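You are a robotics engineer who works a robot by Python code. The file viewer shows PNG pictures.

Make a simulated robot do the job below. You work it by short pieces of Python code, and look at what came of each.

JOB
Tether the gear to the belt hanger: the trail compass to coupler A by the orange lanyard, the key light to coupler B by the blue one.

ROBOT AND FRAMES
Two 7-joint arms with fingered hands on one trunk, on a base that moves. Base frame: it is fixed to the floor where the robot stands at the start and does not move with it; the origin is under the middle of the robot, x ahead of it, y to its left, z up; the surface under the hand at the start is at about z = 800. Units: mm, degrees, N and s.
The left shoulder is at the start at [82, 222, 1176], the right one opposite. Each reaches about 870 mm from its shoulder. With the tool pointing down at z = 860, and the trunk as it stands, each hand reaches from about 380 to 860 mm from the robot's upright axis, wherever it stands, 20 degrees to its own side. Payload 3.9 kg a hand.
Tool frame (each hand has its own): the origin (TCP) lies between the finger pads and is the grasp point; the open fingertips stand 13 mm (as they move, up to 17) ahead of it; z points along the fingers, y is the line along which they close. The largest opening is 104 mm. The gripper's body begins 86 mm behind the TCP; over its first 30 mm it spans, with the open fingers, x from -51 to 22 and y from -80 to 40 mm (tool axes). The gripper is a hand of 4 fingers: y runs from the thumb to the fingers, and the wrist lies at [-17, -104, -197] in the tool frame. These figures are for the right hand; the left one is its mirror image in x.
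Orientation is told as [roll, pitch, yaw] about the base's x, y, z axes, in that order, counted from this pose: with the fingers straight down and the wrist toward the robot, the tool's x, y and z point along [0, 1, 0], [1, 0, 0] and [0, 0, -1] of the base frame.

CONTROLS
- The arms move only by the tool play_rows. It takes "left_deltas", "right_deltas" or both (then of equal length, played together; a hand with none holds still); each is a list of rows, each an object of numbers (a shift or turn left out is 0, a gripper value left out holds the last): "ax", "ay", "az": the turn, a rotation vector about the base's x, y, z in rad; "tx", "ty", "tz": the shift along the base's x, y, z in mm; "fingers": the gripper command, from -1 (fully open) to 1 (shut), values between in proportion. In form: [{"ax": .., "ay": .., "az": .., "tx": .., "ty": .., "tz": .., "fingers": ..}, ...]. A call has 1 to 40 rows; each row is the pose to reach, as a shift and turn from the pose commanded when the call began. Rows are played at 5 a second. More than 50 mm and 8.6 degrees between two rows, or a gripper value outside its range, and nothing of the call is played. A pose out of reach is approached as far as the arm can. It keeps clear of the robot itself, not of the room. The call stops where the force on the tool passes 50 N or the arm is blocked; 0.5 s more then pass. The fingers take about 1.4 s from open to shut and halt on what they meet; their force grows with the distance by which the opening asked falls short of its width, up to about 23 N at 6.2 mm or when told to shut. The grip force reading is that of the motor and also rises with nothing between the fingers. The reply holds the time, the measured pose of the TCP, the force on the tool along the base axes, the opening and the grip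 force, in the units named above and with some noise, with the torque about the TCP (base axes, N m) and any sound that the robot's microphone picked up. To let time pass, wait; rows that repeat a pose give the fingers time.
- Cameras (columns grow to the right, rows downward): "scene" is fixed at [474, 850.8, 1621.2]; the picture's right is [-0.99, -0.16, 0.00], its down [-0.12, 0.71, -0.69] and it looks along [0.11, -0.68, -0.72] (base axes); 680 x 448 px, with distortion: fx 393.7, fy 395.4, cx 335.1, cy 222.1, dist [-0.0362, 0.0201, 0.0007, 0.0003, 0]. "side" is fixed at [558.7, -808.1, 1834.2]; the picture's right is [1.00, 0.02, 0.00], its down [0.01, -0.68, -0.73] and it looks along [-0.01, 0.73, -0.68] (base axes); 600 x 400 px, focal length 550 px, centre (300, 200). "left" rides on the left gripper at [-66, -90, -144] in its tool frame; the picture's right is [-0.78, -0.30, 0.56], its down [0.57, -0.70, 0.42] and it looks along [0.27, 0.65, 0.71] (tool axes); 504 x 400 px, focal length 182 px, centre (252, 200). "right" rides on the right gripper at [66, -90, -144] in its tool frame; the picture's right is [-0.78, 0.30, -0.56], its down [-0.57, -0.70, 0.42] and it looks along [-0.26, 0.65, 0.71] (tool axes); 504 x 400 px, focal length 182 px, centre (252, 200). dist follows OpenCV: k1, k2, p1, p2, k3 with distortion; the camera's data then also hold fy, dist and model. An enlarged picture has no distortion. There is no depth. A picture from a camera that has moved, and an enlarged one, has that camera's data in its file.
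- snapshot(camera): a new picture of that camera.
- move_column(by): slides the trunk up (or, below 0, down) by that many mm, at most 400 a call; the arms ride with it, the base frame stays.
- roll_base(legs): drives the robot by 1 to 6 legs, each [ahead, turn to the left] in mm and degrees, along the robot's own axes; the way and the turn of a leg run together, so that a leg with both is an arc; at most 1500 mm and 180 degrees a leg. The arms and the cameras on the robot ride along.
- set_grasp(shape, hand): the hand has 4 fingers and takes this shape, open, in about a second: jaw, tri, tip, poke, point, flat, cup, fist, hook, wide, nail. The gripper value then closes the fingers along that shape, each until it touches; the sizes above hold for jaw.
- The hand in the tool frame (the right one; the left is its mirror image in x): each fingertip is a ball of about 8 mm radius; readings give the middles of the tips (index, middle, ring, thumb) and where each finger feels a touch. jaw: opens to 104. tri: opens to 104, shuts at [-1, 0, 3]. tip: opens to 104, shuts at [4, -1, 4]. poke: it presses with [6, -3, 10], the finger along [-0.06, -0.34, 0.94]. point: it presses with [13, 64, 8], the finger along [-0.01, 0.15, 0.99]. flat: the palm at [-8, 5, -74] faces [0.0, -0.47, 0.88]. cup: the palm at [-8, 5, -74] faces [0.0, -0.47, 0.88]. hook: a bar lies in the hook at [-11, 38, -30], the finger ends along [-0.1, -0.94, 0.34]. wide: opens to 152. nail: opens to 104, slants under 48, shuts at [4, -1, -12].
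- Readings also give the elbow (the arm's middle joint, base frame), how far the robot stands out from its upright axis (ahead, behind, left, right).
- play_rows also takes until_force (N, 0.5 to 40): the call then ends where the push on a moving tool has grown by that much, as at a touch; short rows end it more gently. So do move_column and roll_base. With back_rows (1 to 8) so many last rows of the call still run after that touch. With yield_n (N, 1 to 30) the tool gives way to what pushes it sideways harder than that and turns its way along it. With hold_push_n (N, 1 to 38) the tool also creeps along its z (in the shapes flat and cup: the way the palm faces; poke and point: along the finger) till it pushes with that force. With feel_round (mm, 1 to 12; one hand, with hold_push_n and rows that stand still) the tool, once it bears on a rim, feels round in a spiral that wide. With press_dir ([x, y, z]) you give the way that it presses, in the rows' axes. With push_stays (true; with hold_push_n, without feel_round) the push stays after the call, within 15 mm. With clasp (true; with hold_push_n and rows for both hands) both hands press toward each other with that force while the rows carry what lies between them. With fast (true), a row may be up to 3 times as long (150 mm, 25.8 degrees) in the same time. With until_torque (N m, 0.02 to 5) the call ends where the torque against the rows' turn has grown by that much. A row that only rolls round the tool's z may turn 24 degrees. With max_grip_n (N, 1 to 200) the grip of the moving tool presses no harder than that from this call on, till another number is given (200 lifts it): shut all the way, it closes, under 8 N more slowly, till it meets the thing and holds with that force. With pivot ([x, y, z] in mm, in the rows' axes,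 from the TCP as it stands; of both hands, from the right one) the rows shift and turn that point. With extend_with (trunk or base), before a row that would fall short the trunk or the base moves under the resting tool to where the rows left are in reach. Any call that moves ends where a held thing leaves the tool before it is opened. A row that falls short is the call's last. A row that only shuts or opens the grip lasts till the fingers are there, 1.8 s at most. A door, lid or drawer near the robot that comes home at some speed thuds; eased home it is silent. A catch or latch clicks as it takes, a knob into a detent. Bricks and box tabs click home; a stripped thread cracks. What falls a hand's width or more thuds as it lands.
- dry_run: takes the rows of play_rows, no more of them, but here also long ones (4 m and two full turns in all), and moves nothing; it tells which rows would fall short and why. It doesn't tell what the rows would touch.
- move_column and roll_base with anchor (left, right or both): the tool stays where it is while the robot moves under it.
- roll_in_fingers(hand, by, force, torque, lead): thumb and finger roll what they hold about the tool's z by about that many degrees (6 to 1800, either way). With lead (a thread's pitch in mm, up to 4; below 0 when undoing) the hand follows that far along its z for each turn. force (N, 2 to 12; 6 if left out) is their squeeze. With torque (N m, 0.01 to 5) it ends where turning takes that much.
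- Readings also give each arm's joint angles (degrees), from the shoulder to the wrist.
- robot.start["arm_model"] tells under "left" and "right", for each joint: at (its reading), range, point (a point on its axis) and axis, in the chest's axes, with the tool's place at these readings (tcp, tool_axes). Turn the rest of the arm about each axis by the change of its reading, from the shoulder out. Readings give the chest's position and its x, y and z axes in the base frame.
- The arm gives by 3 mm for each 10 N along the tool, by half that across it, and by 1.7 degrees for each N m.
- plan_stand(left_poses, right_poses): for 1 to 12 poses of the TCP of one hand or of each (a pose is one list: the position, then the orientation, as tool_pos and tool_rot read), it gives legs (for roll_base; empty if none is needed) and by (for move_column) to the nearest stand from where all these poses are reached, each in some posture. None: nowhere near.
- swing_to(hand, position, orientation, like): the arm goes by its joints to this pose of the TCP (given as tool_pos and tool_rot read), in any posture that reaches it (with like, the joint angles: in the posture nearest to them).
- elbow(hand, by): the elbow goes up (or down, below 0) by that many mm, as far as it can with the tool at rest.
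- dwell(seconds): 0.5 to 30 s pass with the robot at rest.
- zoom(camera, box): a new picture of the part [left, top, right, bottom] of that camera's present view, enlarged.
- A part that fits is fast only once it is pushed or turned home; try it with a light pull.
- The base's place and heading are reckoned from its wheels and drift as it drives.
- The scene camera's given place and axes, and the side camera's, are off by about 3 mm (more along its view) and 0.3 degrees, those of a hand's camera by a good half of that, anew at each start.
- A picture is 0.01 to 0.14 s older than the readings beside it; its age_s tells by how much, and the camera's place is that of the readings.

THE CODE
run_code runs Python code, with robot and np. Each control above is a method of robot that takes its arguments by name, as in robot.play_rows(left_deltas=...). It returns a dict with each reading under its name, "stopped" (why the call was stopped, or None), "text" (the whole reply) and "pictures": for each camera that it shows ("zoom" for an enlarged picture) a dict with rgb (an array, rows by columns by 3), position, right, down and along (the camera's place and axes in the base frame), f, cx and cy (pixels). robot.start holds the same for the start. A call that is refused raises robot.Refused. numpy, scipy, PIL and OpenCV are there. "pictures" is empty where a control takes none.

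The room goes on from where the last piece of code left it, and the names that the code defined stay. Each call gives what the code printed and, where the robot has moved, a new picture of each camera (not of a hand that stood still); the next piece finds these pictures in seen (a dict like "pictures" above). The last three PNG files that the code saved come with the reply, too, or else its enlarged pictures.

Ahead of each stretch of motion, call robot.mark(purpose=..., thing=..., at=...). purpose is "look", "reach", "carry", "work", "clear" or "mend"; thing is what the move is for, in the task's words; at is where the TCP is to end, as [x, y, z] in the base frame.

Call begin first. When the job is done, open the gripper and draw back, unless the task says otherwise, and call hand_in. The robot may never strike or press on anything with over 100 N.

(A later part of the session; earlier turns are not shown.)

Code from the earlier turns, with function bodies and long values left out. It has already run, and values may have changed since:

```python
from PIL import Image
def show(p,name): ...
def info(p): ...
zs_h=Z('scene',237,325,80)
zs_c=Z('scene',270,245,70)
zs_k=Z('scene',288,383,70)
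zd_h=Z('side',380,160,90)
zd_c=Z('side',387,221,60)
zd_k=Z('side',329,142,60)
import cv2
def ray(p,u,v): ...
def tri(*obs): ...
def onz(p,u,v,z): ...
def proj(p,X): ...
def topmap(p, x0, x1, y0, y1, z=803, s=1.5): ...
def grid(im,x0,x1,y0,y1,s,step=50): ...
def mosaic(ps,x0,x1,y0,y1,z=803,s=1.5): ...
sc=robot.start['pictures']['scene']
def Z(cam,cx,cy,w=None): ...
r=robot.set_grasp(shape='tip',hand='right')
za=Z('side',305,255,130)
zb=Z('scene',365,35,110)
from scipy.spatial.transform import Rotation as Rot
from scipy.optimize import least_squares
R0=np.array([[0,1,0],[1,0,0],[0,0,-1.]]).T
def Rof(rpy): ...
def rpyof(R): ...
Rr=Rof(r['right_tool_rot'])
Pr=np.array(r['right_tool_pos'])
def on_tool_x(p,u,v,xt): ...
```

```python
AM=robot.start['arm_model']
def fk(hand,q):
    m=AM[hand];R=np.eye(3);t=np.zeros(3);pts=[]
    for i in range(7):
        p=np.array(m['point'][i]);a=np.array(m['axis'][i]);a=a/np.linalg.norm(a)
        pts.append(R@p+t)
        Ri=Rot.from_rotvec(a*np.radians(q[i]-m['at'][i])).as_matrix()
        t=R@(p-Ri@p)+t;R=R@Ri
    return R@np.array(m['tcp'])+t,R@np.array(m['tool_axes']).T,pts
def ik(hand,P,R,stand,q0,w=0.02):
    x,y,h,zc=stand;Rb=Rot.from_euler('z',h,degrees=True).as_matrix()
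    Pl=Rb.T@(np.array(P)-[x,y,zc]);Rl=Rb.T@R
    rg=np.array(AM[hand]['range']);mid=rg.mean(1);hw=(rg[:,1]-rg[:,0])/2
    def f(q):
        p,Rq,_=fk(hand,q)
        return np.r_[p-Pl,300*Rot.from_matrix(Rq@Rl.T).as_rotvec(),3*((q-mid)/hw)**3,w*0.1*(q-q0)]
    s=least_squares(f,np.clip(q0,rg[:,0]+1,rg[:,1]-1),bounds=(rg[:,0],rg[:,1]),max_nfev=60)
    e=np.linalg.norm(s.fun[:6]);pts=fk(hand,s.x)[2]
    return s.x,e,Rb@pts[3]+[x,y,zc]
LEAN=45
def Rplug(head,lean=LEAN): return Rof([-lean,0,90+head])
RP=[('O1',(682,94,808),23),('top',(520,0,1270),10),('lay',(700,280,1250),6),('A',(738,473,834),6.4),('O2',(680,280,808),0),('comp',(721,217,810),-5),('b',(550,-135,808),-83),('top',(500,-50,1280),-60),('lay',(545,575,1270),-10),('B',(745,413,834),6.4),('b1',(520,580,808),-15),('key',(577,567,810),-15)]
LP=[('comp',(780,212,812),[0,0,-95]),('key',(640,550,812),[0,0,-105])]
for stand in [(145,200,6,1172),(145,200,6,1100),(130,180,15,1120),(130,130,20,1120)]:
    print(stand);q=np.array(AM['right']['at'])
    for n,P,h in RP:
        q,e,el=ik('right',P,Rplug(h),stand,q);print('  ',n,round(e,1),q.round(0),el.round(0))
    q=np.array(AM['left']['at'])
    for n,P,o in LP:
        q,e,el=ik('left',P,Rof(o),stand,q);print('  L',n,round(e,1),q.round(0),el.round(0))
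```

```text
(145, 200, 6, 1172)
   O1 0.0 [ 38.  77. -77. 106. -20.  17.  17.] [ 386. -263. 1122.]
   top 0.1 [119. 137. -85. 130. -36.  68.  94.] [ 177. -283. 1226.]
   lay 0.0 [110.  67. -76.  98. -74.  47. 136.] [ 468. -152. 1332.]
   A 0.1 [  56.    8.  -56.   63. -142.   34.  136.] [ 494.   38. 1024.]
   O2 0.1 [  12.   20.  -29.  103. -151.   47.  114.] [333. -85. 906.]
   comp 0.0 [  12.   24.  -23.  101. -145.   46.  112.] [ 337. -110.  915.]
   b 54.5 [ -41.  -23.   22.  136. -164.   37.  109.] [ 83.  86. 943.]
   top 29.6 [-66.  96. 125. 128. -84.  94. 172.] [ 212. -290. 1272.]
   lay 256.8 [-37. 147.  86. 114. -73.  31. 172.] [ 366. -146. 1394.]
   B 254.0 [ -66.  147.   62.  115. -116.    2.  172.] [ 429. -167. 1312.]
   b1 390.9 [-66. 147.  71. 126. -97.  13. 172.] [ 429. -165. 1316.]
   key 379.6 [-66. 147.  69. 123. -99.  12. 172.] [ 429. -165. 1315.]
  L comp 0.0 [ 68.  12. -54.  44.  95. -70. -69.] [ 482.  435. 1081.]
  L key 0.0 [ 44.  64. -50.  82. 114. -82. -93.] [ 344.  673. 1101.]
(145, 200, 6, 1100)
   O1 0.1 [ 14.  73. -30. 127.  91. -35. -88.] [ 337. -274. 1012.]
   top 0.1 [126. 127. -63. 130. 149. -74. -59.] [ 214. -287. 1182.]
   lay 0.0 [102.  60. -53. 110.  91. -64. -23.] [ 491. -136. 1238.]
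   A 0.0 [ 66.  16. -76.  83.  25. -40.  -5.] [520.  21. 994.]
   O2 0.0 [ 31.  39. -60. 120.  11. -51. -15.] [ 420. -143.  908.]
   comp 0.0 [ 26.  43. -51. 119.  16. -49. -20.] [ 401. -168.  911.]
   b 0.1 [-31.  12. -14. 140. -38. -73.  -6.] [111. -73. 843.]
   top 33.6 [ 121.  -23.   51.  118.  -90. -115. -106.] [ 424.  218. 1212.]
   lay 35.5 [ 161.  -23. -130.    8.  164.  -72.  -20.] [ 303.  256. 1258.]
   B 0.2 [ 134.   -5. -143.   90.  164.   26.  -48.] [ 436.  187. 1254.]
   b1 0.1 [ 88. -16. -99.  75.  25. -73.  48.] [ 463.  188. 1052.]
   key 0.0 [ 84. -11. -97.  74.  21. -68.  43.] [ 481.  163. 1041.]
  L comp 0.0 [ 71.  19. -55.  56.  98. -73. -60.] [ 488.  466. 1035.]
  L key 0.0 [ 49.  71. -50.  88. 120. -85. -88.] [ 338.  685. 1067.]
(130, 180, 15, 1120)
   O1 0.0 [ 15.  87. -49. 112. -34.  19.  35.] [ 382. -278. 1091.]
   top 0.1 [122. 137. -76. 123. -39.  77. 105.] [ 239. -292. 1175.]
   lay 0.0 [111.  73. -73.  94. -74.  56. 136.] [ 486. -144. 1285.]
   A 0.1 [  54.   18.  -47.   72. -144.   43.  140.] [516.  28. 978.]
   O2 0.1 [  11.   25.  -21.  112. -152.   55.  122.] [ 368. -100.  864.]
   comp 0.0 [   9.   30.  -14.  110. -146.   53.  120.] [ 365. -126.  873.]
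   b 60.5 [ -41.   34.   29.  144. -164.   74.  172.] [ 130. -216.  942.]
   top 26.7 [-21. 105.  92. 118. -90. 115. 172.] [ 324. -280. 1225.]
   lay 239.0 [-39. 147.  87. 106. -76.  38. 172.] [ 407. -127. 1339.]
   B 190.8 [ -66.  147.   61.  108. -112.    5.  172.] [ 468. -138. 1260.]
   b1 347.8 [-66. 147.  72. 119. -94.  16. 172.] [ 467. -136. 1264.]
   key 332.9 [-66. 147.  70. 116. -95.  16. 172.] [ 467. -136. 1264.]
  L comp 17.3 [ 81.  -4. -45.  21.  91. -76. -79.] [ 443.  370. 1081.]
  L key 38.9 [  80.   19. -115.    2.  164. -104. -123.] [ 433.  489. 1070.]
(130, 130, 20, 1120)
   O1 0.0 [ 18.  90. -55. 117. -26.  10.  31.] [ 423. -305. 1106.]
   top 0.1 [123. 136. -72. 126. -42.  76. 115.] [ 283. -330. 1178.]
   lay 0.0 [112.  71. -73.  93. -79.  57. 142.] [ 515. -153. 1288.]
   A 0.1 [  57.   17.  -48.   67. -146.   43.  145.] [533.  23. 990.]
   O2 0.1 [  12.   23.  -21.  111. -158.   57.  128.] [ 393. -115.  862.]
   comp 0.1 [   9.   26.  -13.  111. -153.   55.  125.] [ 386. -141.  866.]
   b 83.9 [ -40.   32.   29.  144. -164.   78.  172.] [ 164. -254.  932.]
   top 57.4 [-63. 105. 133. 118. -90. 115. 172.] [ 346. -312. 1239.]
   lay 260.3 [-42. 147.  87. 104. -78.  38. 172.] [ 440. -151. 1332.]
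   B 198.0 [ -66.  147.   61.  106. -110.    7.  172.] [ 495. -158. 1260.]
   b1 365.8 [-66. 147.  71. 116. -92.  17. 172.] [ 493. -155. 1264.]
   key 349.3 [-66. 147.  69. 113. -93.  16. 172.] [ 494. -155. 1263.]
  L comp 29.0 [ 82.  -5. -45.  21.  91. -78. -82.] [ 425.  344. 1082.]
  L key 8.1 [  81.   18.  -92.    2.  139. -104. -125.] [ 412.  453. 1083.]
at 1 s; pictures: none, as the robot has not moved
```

```python
robot.mark(purpose='reach',thing='orange lanyard',at=[682,93,808])
r=robot.roll_base(legs=[[0,62],[195,0],[65,-56]]); print(r['text'])
```

```text
time: 7.8
left_tool_pos: [643.0, 508.2, 1095.7]
left_tool_rot: [-0.1, 0.1, 6.5]
left_wrist_force: [0.2, 0.8, -0.3]
left_moment: [-0.01, 0.0, -0.01]
left_finger_gap: 103.8
left_grasp_force: 0.2
left_shape: jaw
left_fingertips: [[-11.8, 59.0, 3.3], [10.4, 59.7, 4.3], [34.8, 60.3, -0.6], [0.6, -60.1, 0.6]]
left_joint angles: [35.4, 38.1, -4.8, 127.4, 38.2, -115.1, 36.0]
left_elbow: [354.3, 614.4, 1012.6]
right_tool_pos: [716.3, 45.7, 1148.3]
right_tool_rot: [0.0, 0.0, 6.3]
right_wrist_force: [0.0, -0.1, -0.2]
right_moment: [0.02, -0.01, -0.02]
right_finger_gap: 98.1
right_grasp_force: 0.1
right_shape: tip
right_fingertips: [[11.9, 57.2, 3.0], [-10.8, -3.1, -45.7], [-30.1, -6.2, -53.4], [-0.6, -60.0, 0.5]]
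right_joint angles: [74.9, 89.2, -51.9, 125.3, 79.6, -77.2, 57.9]
right_elbow: [389.2, -244.4, 1253.9]
trunk travel left (down, up): [-625.0, 315.0]
robot x, y, heading: [138.1, 209.8, 6.4]
stands out: [625.0, 237.0, 454.0, 547.0]
chest position: [136.7, 210.5, 1171.3]
chest axes: [[0.9936, 0.1127, -0.0001], [-0.1127, 0.9936, -0.0004], [0.0, 0.0004, 1.0]]
at 8 s; pictures: scene, right, left, side
```

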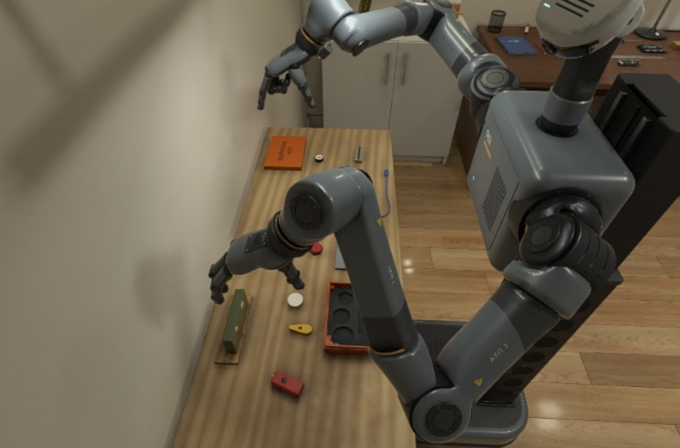

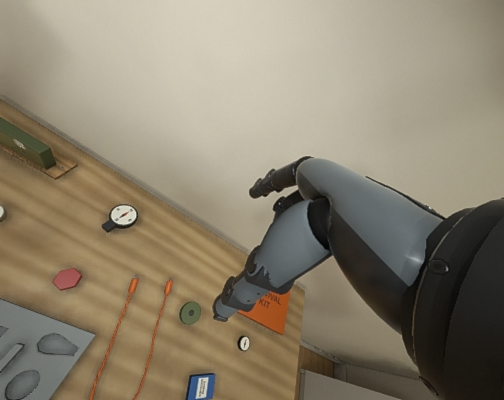

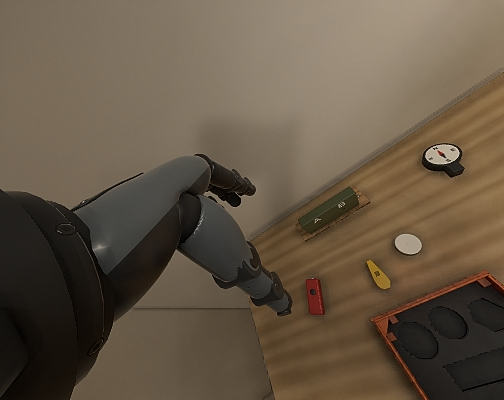

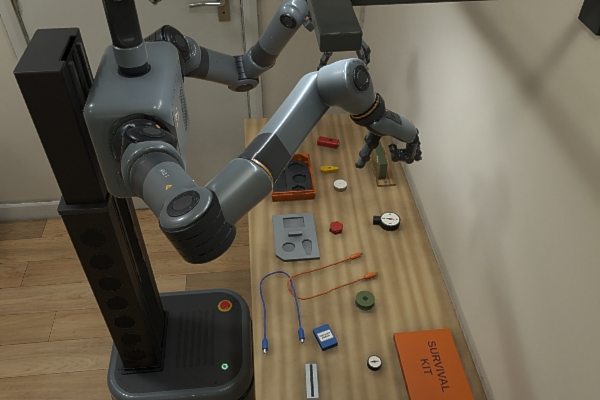

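```python
zr_o=Z('right',150,287,70)
zr_c=Z('right',120,218,60)
zl_h=Z('left',330,214,84)
print(proj(zr_o,[700.2,102.6,805.4]),proj(zr_o,[732.1,40.4,805.6]),proj(zr_o,[698.6,25.9,805.7]))
print(proj(zr_c,[777.3,212.1,819]),proj(zr_c,[733.7,216,808]))
print(proj(zl_h,[750.6,474,834.4]),proj(zl_h,[757.3,414.4,834.4]))
```

```text
[200.1  80.7] [435.8 102. ] [403.1 223.9]
[330.6 156.2] [175.4 276. ]
[181.8 242.2] [322.8 154.5]
at 8 s; pictures: 034_zoom.png, 035_zoom.png, 036_zoom.png
```

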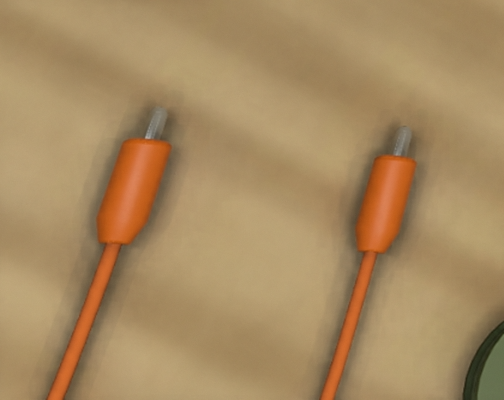

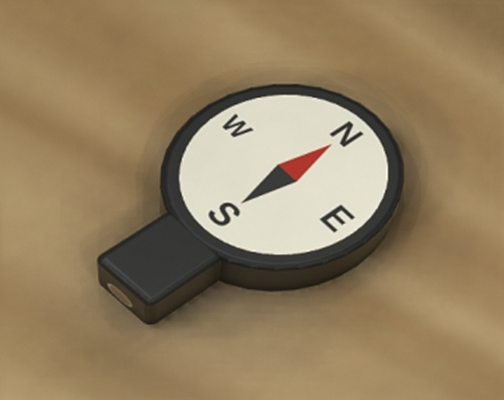

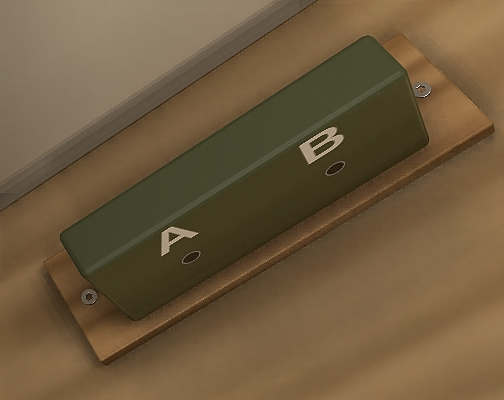

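```python
obs=[(zr_o,161,108,[700.2,102.6,805.4]),(zr_o,405,127,[732.1,40.4,805.6]),(zr_o,372,251,[698.6,25.9,805.7]),(zr_c,287,173,[777.3,212.1,819]),(zr_c,119.5,295,[733.7,216,808]),(zl_h,191,257,[750.6,474,834.4]),(zl_h,335,168.5,[757.3,414.4,834.4])]
for p,u,v,X in obs: print(onz(p,u,v,X[2])-X, onz(p,u,v,X[2]+3)-X)
for n,u,v in [('tip',161,108),('front',147,143),('back',115,242)]: print('O1',n,onz(zr_o,u,v,806.3))
# base e-stop check
zs_e=Z('side',224,305,40)
```

```text
[-11.3   3.4   0. ] [-11.8   3.4   3. ]
[-11.1   3.3   0. ] [-11.7   3.7   3. ]
[-10.5   3.1   0. ] [-10.9   3.6   3. ]
[-10.2   3.9   0. ] [-11.2   3.1   3. ]
[-10.9   5.1   0. ] [-11.5   4.4   3. ]
[-7.1 -0.5  0. ] [-8.5 -0.8  3. ]
[-7.2 -0.9  0. ] [-8.6 -0.7  3. ]
O1 tip [688.7 106.  806.3]
O1 front [679.7 102.3 806.3]
O1 back [656.2  90.8 806.3]
at 8 s; pictures: 037_zoom.png
```

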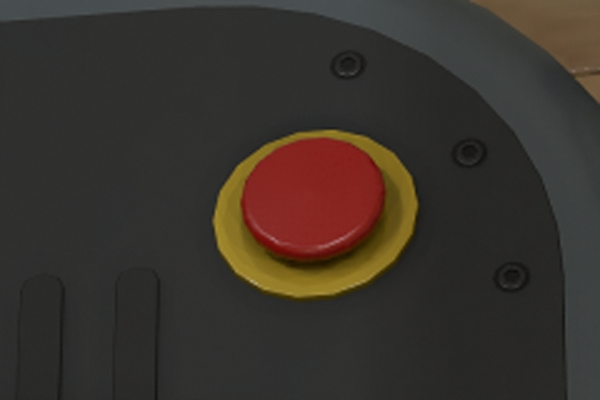

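```python
from scipy.spatial.transform import Slerp
from scipy.interpolate import CubicSpline, PchipInterpolator
ST=r
def pose(hand,s=None):
    s=s or ST
    return np.array(s[hand+'_tool_pos'],float),Rof(s[hand+'_tool_rot'])
def mj(t): return 10*t**3-15*t**4+6*t**5
def sm(t): return 0.5-0.5*np.cos(np.pi*t)
def path(hand,wps,n,fing=None,ease=sm,start=None,off=None):
    """wps: list of (P,R) of TCP; smooth path from the present pose, n rows"""
    P0,Rs=start if start is not None else pose(hand)
    Ps=[P0]+[np.array(w[0],float) for w in wps];Rl=[Rs]+[w[1] for w in wps]
    d=[max(np.linalg.norm(Ps[i+1]-Ps[i]),4*np.degrees(Rot.from_matrix(Rl[i+1]@Rl[i].T).magnitude()),1e-3) for i in range(len(wps))]
    s=np.r_[0,np.cumsum(d)];s/=s[-1]
    cs=PchipInterpolator(s,np.array(Ps)) if len(wps)>1 else (lambda u:Ps[0]+u*(Ps[1]-Ps[0]))
    sl=Slerp(s,Rot.from_matrix(np.array(Rl)))
    rows=[]
    for k in range(1,n+1):
        u=float(np.clip(ease(k/n),0,1));p=cs(u)-P0;rv=(sl(u)*Rot.from_matrix(Rs).inv()).as_rotvec()
        row=dict(tx=float(p[0]),ty=float(p[1]),tz=float(p[2]),ax=float(rv[0]),ay=float(rv[1]),az=float(rv[2]))
        if fing is not None: row['fingers']=float(fing[0]+(fing[1]-fing[0])*min(1,k/(0.8*n)))
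        rows.append(row)
    return rows
def steps(rows):
    p=np.array([[0,0,0]]+[[r.get('tx',0),r.get('ty',0),r.get('tz',0)] for r in rows]);v=Rot.from_rotvec([[0,0,0]]+[[r.get('ax',0),r.get('ay',0),r.get('az',0)] for r in rows])
    return np.linalg.norm(np.diff(p,axis=0),axis=1).max().round(1),np.degrees((v[1:]*v[:-1].inv()).magnitude()).max().round(1)
def brief(s,hands=('right',)):
    print('t',s['time'],'stopped:',s['stopped'])
    for h in hands:
        print(h,'pos',s[h+'_tool_pos'],'rot',s[h+'_tool_rot'],'F',s[h+'_wrist_force'],'M',s[h+'_moment'],'gap',s[h+'_finger_gap'],'grip',s[h+'_grasp_force'])
        print('   tips',s[h+'_fingertips'],'q',s[h+'_joint angles'],'elbow',s[h+'_elbow'])
    known=('time','left_','right_','trunk travel','robot x','stands out','chest')
    for l in s['text'].split('\n'):
        if not l.startswith(known) or 'touch' in l or 'feel' in l: print('  >',l)
def play(**kw):
    global ST
    ST=robot.play_rows(**kw); return ST
def hv(h): return np.array([np.cos(np.radians(h)),np.sin(np.radians(h)),0])
def grasp_frame(skew,lean,tilt=0):
    yg=np.array([np.sin(np.radians(skew)),np.cos(np.radians(skew)),np.tan(np.radians(tilt))]);yg/=np.linalg.norm(yg)
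    a=np.array([-np.cos(np.radians(lean))*np.cos(np.radians(skew)),np.cos(np.radians(lean))*np.sin(np.radians(skew)),np.sin(np.radians(lean))])
    a-=yg*(a@yg);a/=np.linalg.norm(a)
    return np.c_[a,yg,np.cross(a,yg)]   # columns: ahead, left, up in tool axes
def wframe(h,roll=0,pitch=0): return Rot.from_euler('xyz',[roll,-pitch,h],degrees=True).as_matrix()
def tool_for(pt,h,G,g0,roll=0,pitch=0):
    R=wframe(h,roll,pitch)@G.T
    return np.array(pt,float)-R@g0,R
G=grasp_frame(14,38);g0=np.array([4,-0.5,5.5])
Ppre,Rpre=tool_for([667.8,96.8,806+40],25,G,g0);print(Ppre,rpyof(Rpre))
rr=path('right',[(Ppre,Rpre)],24,fing=(-1,0.42))
lr=path('left',[([680,740,910],Rof([0,0,-45]))],24)
print(steps(rr),steps(lr))
print(robot.dry_run(right_deltas=rr,left_deltas=lr)['text'])
```

```text
[667.8  96.3 852.8] [-37.2  -8.6 103.9]
(np.float64(19.8), np.float64(6.5)) (np.float64(19.5), np.float64(3.4))
every row is in reach
left fingertips at the last pose, as now bent (base frame): [[713.0, 690.0, 908.0], [730.0, 705.0, 907.0], [747.0, 722.0, 911.0], [638.0, 782.0, 909.0]]
right fingertips at the last pose, as now bent (base frame): [[646.0, 151.0, 850.0], [652.0, 82.0, 893.0], [664.0, 78.0, 911.0], [683.0, 39.0, 841.0]]
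at 8 s; pictures: scene, side
```

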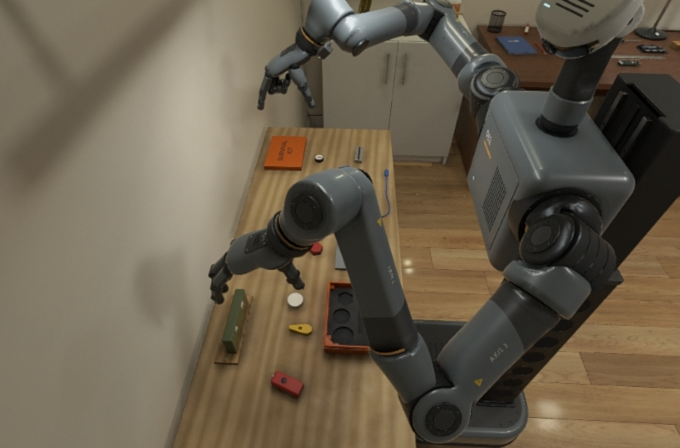

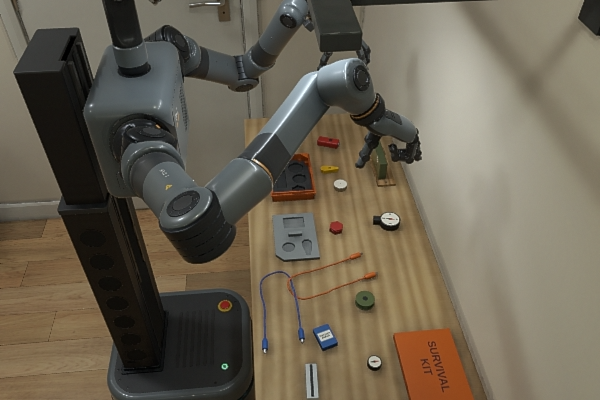

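```python
robot.mark(purpose='reach',thing='orange lanyard',at=[668,96,813])
play(right_deltas=rr,left_deltas=lr);brief(ST,('right','left'))
```

```text
t 12.9 stopped: None
right pos [668.8, 96.7, 851.0] rot [-37.1, -8.6, 103.9] F [-0.8, -0.3, 0.3] M [-0.01, 0.03, 0.01] gap 30.3 grip 0.1
   tips [[9.5, 21.4, 4.4], [-11.1, -3.2, -46.0], [-30.1, -6.2, -53.4], [0.2, -24.3, 3.0]] q [76.1, 86.0, -116.6, 122.0, 44.0, 13.0, -20.6] elbow [401.8, -242.0, 1221.9]
left pos [680.0, 738.7, 909.5] rot [-0.1, 0.0, -44.9] F [-0.7, -0.3, -0.3] M [0.02, -0.03, 0.02] gap 103.8 grip 0.0
   tips [[-11.8, 59.0, 3.3], [10.4, 59.7, 4.3], [34.8, 60.3, -0.6], [0.6, -60.1, 0.6]] q [29.4, 52.7, 2.7, 72.5, 78.9, -88.1, -53.8] elbow [306.8, 669.2, 1043.8]
  > left joints allow a turn about the tool's z of: [40.0, -150.0]
  > right joints allow a turn about the tool's z of: [10.0, -240.0]
at 13 s; pictures: scene, right, left, side
```

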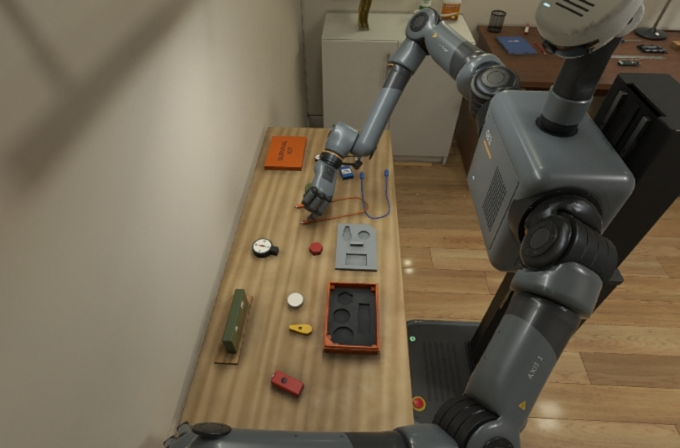

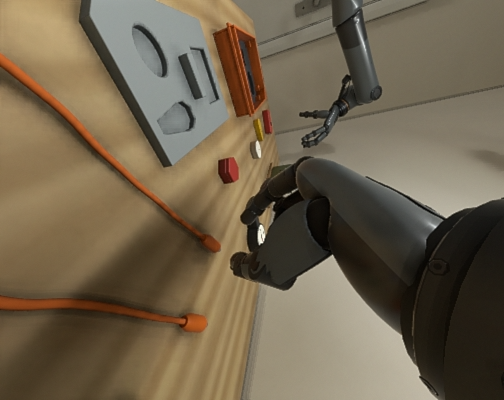

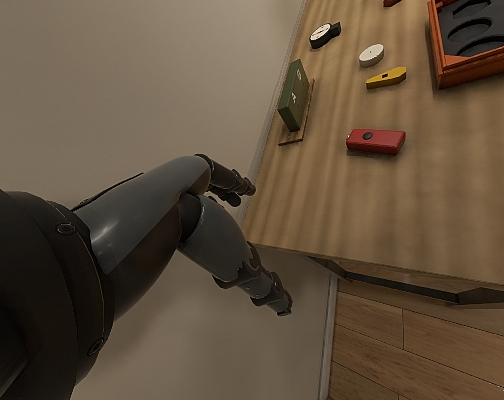

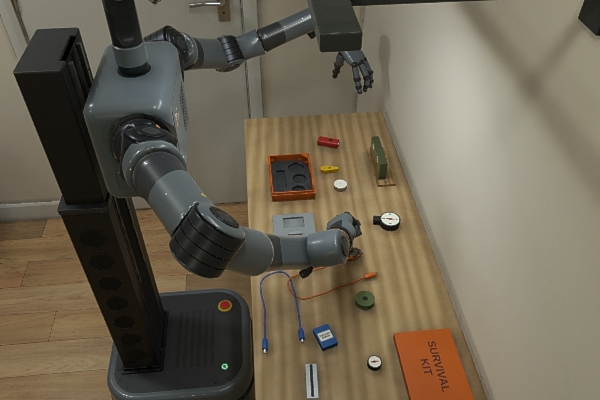

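```python
def mark_pts(p,pts,name,circ=None):
    im=np.ascontiguousarray(p['rgb']).copy()
    for X in pts:
        u,v=proj(p,X);cv2.drawMarker(im,(int(round(u)),int(round(v))),(0,255,0),cv2.MARKER_CROSS,9,1)
    for X,rad in (circ or []):
        u,v=proj(p,X);z=(np.array(X)-p['position'])@p['along'];cv2.circle(im,(int(round(u)),int(round(v))),int(round(p['f']*rad/z)),(0,255,255),1)
    Image.fromarray(im).save(name)
def tips(hand,s=None):
    s=s or ST;P,R=pose(hand,s);return np.array([P+R@np.array(t) for t in s[hand+'_fingertips']])
T=tips('right');print(T)
z1=Z('right',230,240,100);z2=Z('scene',312,212,50);z3=Z('side',352,252,60)
plug=[[688.7,106,806.3],[679.7,102.3,806.3],[656.2,90.8,806.3]]
off=np.array([11,-3.4,0])
mark_pts(z1,plug,'a.png',[(T[0],8),(T[3],8)])
mark_pts(z2,[np.array(p)+off for p in plug],'b.png',[(T[0]+off,8),(T[3]+off,8)])
mark_pts(z3,[np.array(p)+off for p in plug],'c.png',[(T[0]+off,8),(T[3]+off,8)])
```

```text
[[658.6 117.4 845.1]
 [652.8  82.8 893.4]
 [664.5  80.  910.1]
 [676.1  74.1 844.9]]
at 13 s; pictures: a.png, b.png, c.png
```

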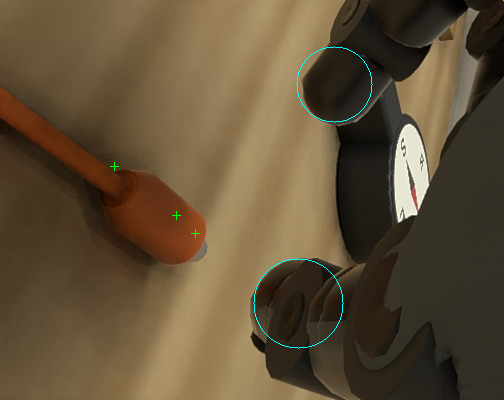

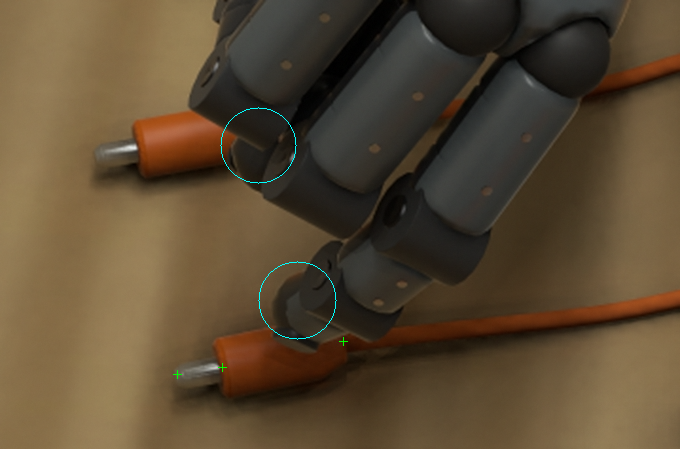

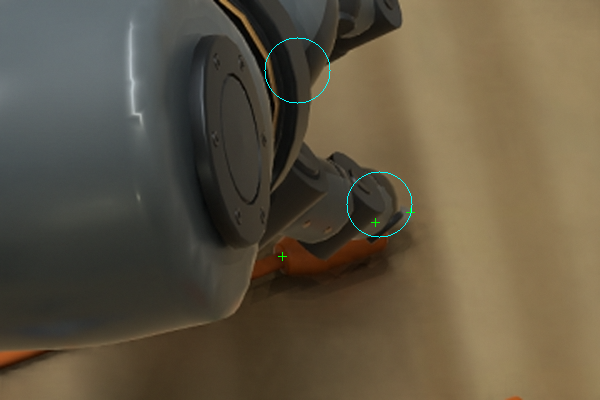

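```python
z1=Z('right',230,240,100)
print('back',tri((zr_o,115,242),(z1,120,186)))
print('tip',tri((zr_o,161,108),(z1,201,252)))
for z in (805,806.3,808): print(z,onz(z1,120,186,z),onz(z1,201,252,z))
z2=Z('scene',312,212,50);z3=Z('side',352,252,60)
# offset of fixed cameras frame from fingertips
def solve_off(obs):
    A=np.zeros((3,3));b=np.zeros(3)
    for p,u,v,X in obs:
        o,d=ray(p,u,v);M=np.eye(3)-np.outer(d,d);A+=M;b+=M@(o-X)
    return np.linalg.solve(A,b)
offc=solve_off([(z2,306,308,T[0]),(z3,367,203,T[3])]);print('cam - robot',offc)
print('O1 tip in robot frame',np.array([700.2,102.6,805.4])-offc)
Image.fromarray(cv2.resize(np.clip(z2['rgb'][230:380,240:400].astype(float)*1.8,0,255).astype(np.uint8),None,fx=4,fy=4,interpolation=cv2.INTER_CUBIC)).save('a.png')
Image.fromarray(cv2.resize(np.clip(z3['rgb'][140:290,280:440].astype(float)*1.8,0,255).astype(np.uint8),None,fx=4,fy=4,interpolation=cv2.INTER_CUBIC)).save('b.png')
```

```text
back (array([657.8,  89.6, 807.4]), array([2., 2.]))
tip (array([690.2, 104.6, 807.7]), array([2.2, 2.2]))
805 [661.9  91.4 805. ] [695.5 107.  805. ]
806.3 [660.6  89.9 806.3] [693.9 105.3 806.3]
808 [659.   87.9 808. ] [691.7 103.  808. ]
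cam - robot [ 8.6 -2.3 -0.9]
O1 tip in robot frame [691.6 104.9 806.3]
at 13 s; pictures: a.png, b.png
```

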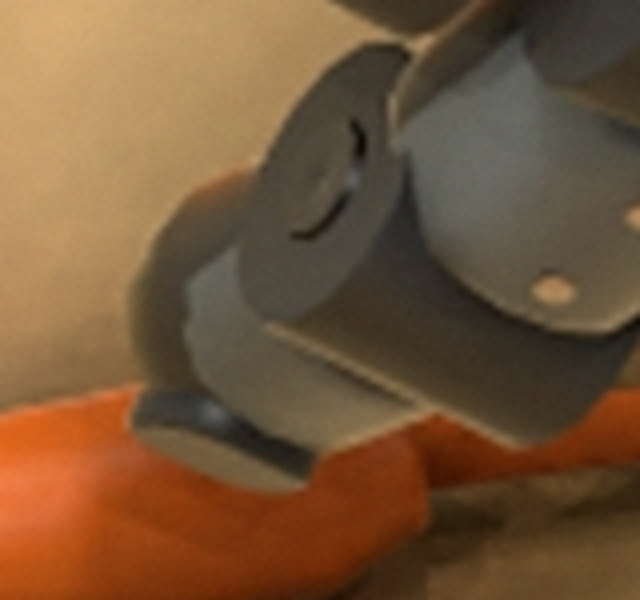

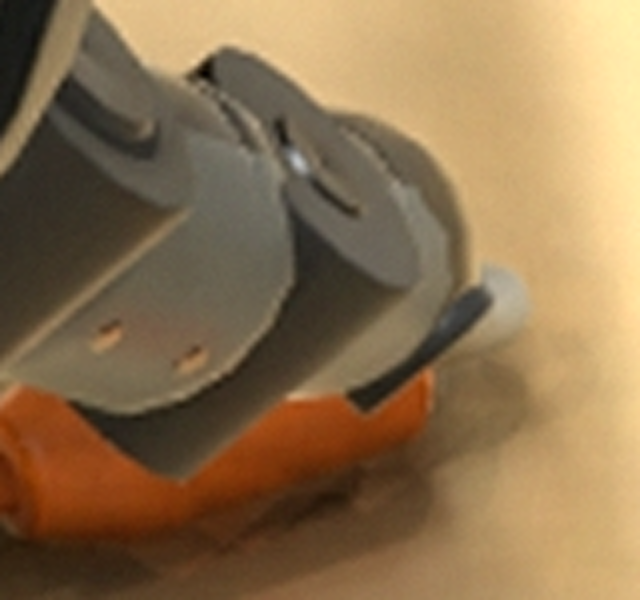

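```python
G=grasp_frame(15,38,2.3);g0=np.array([4,-1,3.6])
Pg,Rg=tool_for([671.4,95.4,812],25,G,g0)
rows=path('right',[(Pg,Rg)],8,fing=(0.42,0.52))
for k in range(1,8):
    q=dict(rows[7]);q['tz']-=k*1.0;rows.append(q)
robot.mark(purpose='reach',thing='orange lanyard',at=[float(Pg[0]),float(Pg[1]),float(Pg[2]-4)])
play(right_deltas=rows,until_force=2.5);brief(ST);print(tips('right'))
z1=Z('right',240,240,84);z2=Z('scene',310,220,50)
```

```text
t 15.9 stopped: stopped in row 11 (right hand): the force on the tool changed by as much as was asked; the commanded pose now lies on the row's line, as far along as the tool got
right pos [671.9, 96.0, 816.1] rot [-36.9, -10.6, 104.4] F [0.5, -1.0, 1.2] M [-0.02, -0.02, -0.03] gap 25.1 grip 0.1
   tips [[9.1, 19.4, 4.1], [-10.7, -4.5, -44.9], [-29.8, -7.1, -53.5], [-0.8, -20.8, 3.2]] q [70.4, 81.6, -114.5, 116.3, 45.6, 17.2, -23.2] elbow [416.0, -234.7, 1200.7]
  > right_touch: [-, -, -, [3.7, -25.4, 12.5]]
  > right joints allow a turn about the tool's z of: [20.0, -230.0]
  > stopped in row 11 (right hand): the force on the tool changed by as much as was asked; the commanded pose now lies on the row's line, as far along as the tool got
[[662.1 114.8 811.1]
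 [657.1  79.6 856.9]
 [668.4  76.4 874.4]
 [679.4  77.2 810.2]]
at 16 s; pictures: scene, right, side, 049_zoom.png, 050_zoom.png
```

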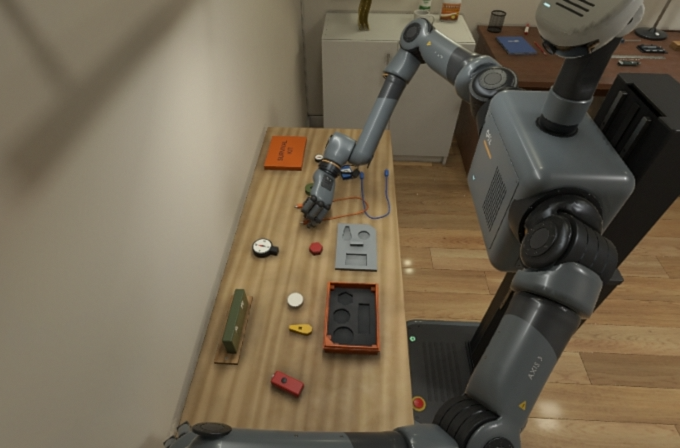

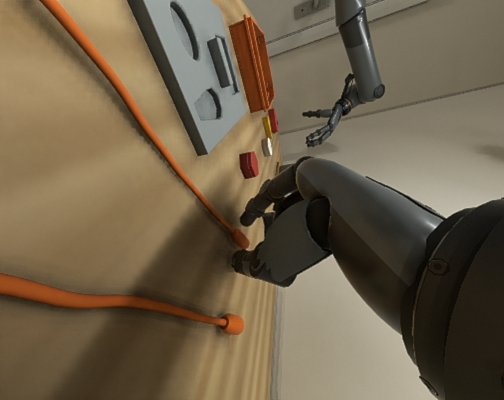

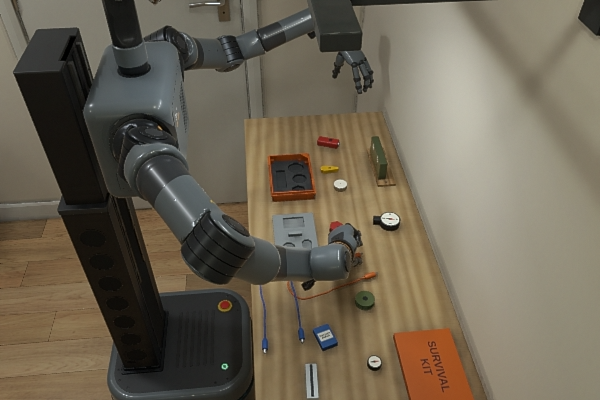

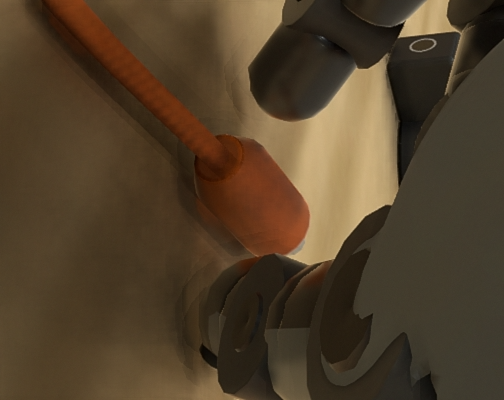

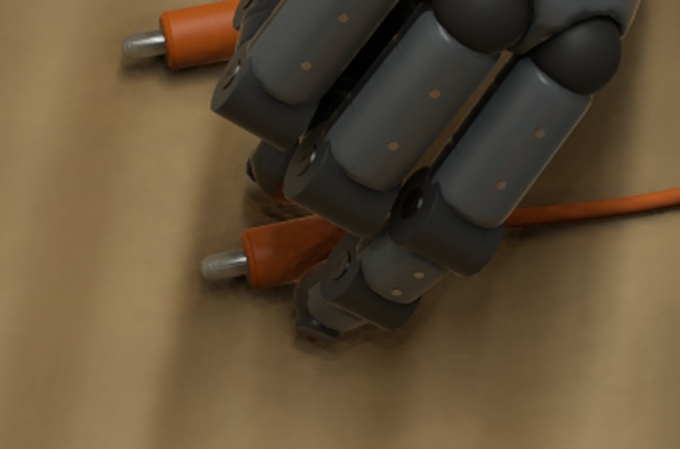

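```python
robot.mark(purpose='reach',thing='orange lanyard',at=[672,96,815])
play(right_deltas=[dict(tz=-0.8,fingers=0.6),dict(tz=-1.0,fingers=1),dict(tz=-1.0,fingers=1),dict(tz=-1.0,fingers=1)],max_grip_n=15);brief(ST);print(tips('right'))
z1=Z('right',240,240,84);z2=Z('scene',310,220,50)
```

```text
t 17.3 stopped: None
right pos [671.8, 94.6, 818.5] rot [-37.0, -10.8, 104.5] F [0.0, -0.6, 4.6] M [-0.02, 0.01, 0.0] gap 13.7 grip 5.2
   tips [[7.4, 8.5, 1.5], [-10.7, -3.1, -52.1], [-30.2, -5.7, -60.2], [-0.6, -8.2, -0.4]] q [70.5, 81.7, -114.7, 116.2, 45.4, 17.5, -23.1] elbow [412.9, -238.3, 1200.7]
  > right_touch: [[7.4, 4.3, 4.7], -, -, [3.8, -4.6, 4.6]]
  > right joints allow a turn about the tool's z of: [120.0, -230.0]
[[664.6 102.5 814.5]
 [652.7  77.2 865.1]
 [664.6  74.1 882.5]
 [674.1  86.7 817.6]]
at 17 s; pictures: scene, right, side, 053_zoom.png, 054_zoom.png
```

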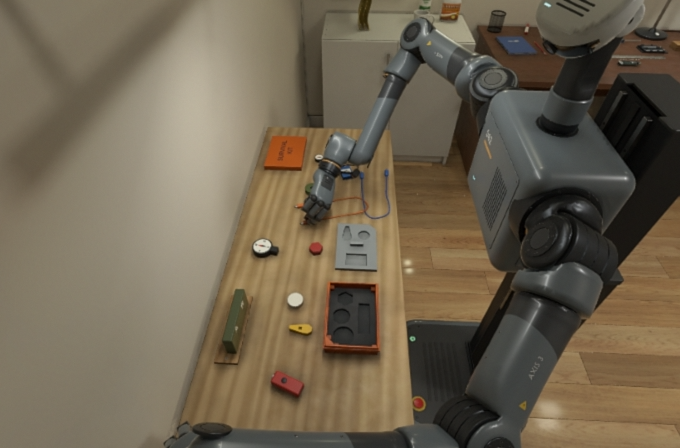

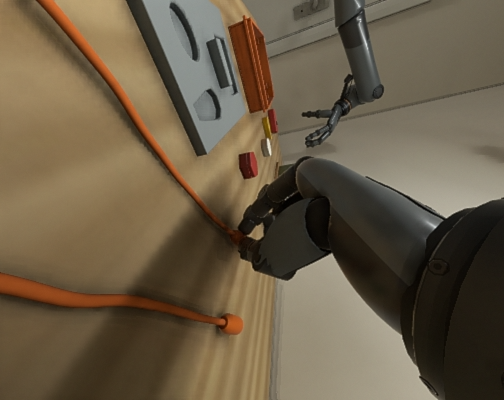

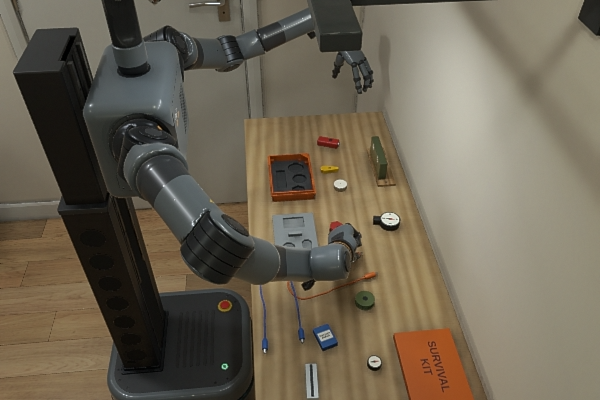

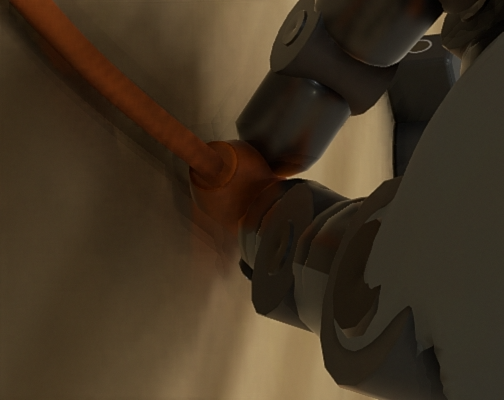

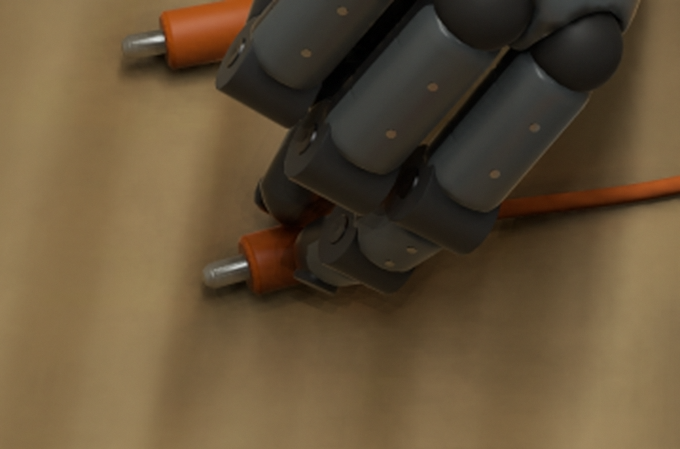

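```python
robot.mark(purpose='mend',thing='orange lanyard',at=[672,95,845])
play(right_deltas=[dict(tz=1,fingers=0.6),dict(tz=6,fingers=0.5),dict(tz=16,fingers=0.4),dict(tz=25,fingers=0.3),dict(tz=28,fingers=0.2)]);brief(ST)
ST=robot.set_grasp(shape='nail',hand='right');brief(ST)
play(right_deltas=[dict(fingers=0.52)]);brief(ST);print(tips('right'))
z1=Z('right',245,235,110);z2=Z('scene',312,212,50);z3=Z('side',352,252,60)
```

```text
t 18.8 stopped: None
right pos [671.4, 94.9, 843.0] rot [-36.8, -10.7, 104.4] F [-0.5, -0.4, -0.4] M [0.0, 0.02, 0.04] gap 38.8 grip 0.0
   tips [[9.4, 27.8, 4.0], [-11.1, -3.4, -46.4], [-30.4, -7.0, -54.5], [0.0, -29.0, 3.2]] q [75.5, 84.6, -117.5, 118.9, 41.8, 17.0, -17.9] elbow [406.0, -239.2, 1218.0]
  > right joints allow a turn about the tool's z of: [10.0, -240.0]
t 19.7 stopped: None
right pos [671.3, 94.8, 842.7] rot [-36.7, -10.7, 104.4] F [-0.1, -0.7, -0.5] M [0.02, 0.01, 0.03] gap 102.9 grip 0.1
   tips [[12.3, 58.9, 3.2], [-11.1, -3.4, -46.4], [-30.4, -7.0, -54.5], [-0.5, -59.1, 1.4]] q [75.5, 84.5, -117.5, 118.9, 41.8, 17.1, -17.9] elbow [406.0, -239.2, 1218.0]
t 21.9 stopped: None
right pos [671.3, 94.8, 842.7] rot [-36.7, -10.7, 104.4] F [0.0, -0.1, -0.1] M [0.01, 0.02, -0.01] gap 25.3 grip 0.0
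   tips [[8.9, 19.2, -12.0], [-11.1, -3.4, -46.4], [-30.4, -7.0, -54.5], [0.4, -21.0, -13.0]] q [75.5, 84.5, -117.5, 118.9, 41.8, 17.1, -17.9] elbow [406.0, -239.2, 1218.0]
  > right joints allow a turn about the tool's z of: [10.0, -240.0]
[[652.9 108.7 850.5]
 [655.9  79.  885.1]
 [667.9  75.  902.2]
 [669.1  71.  848.8]]
at 22 s; pictures: scene, right, side, 059_zoom.png, 060_zoom.png, 061_zoom.png
```

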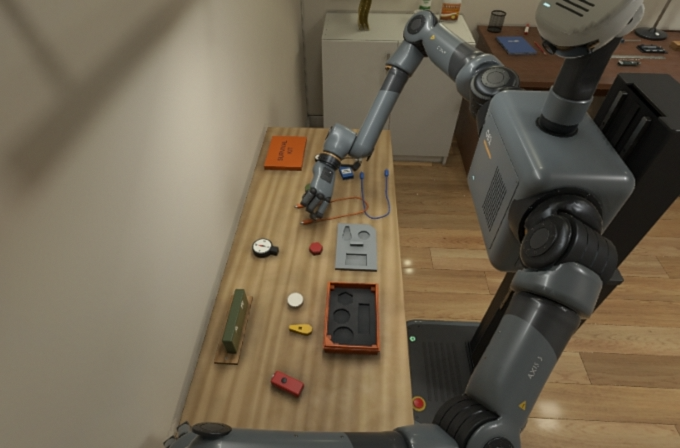

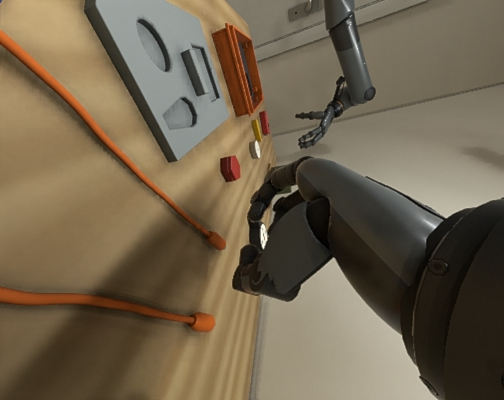

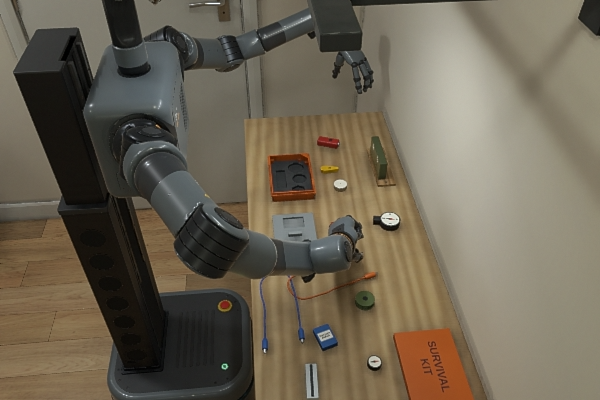

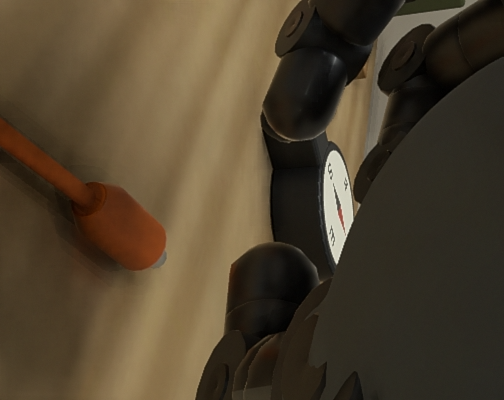

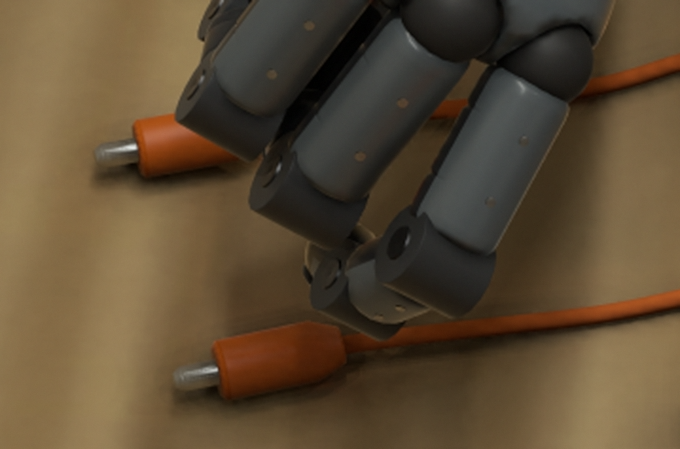

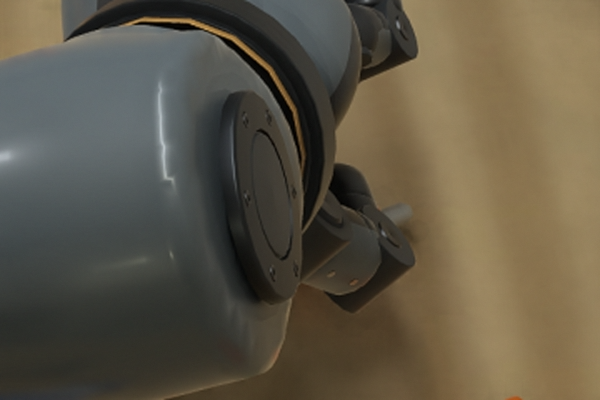

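```python
def row_to(hand,P,R,f=None):
    P0,Rs=pose(hand);p=np.array(P)-P0;rv=Rot.from_matrix(R@Rs.T).as_rotvec()
    d=dict(tx=float(p[0]),ty=float(p[1]),tz=float(p[2]),ax=float(rv[0]),ay=float(rv[1]),az=float(rv[2]))
    if f is not None:d['fingers']=f
    return d
gN=np.array([4,-1,-7.])
cs=np.array([733.7,216,808])-offc; cc=np.array([777.3,212.1,809])-offc
for lean in (0,15,30,38):
  for ly,ll in ((-95,0),(-60,20)):
    Gn=grasp_frame(15,lean,2)
    Pr_,Rr_=tool_for(cs-14*hv(-5),-5,Gn,gN)
    Rl=Rof([-ll,0,ly]);Pl=cc+[0,0,5]
    rr=[row_to('right',Pr_+[-80,0,60],Rr_),row_to('right',Pr_+[-80,0,60],Rr_),row_to('right',Pr_+[-40,0,0],Rr_),row_to('right',Pr_+[-20,0,0],Rr_),row_to('right',Pr_,Rr_)]
    lr=[row_to('left',Pl+[-30,100,150],Rl)]+[row_to('left',Pl,Rl)]*4
    print(lean,ly,ll,robot.dry_run(right_deltas=rr,left_deltas=lr)['text'].split('left fingertips')[0])
z1=Z('right',250,240,84)
Image.fromarray(cv2.resize((255*(z1['rgb']/255.)**0.5).astype(np.uint8),None,fx=2,fy=2,interpolation=cv2.INTER_CUBIC)).save('a.png')
```

```text
0 -95 0 every row is in reach

0 -60 20 every row is in reach

15 -95 0 every row is in reach

15 -60 20 every row is in reach

30 -95 0 every row is in reach

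30 -60 20 every row is in reach

38 -95 0 every row is in reach

38 -60 20 every row is in reach
at 22 s; pictures: scene, side, a.png
```

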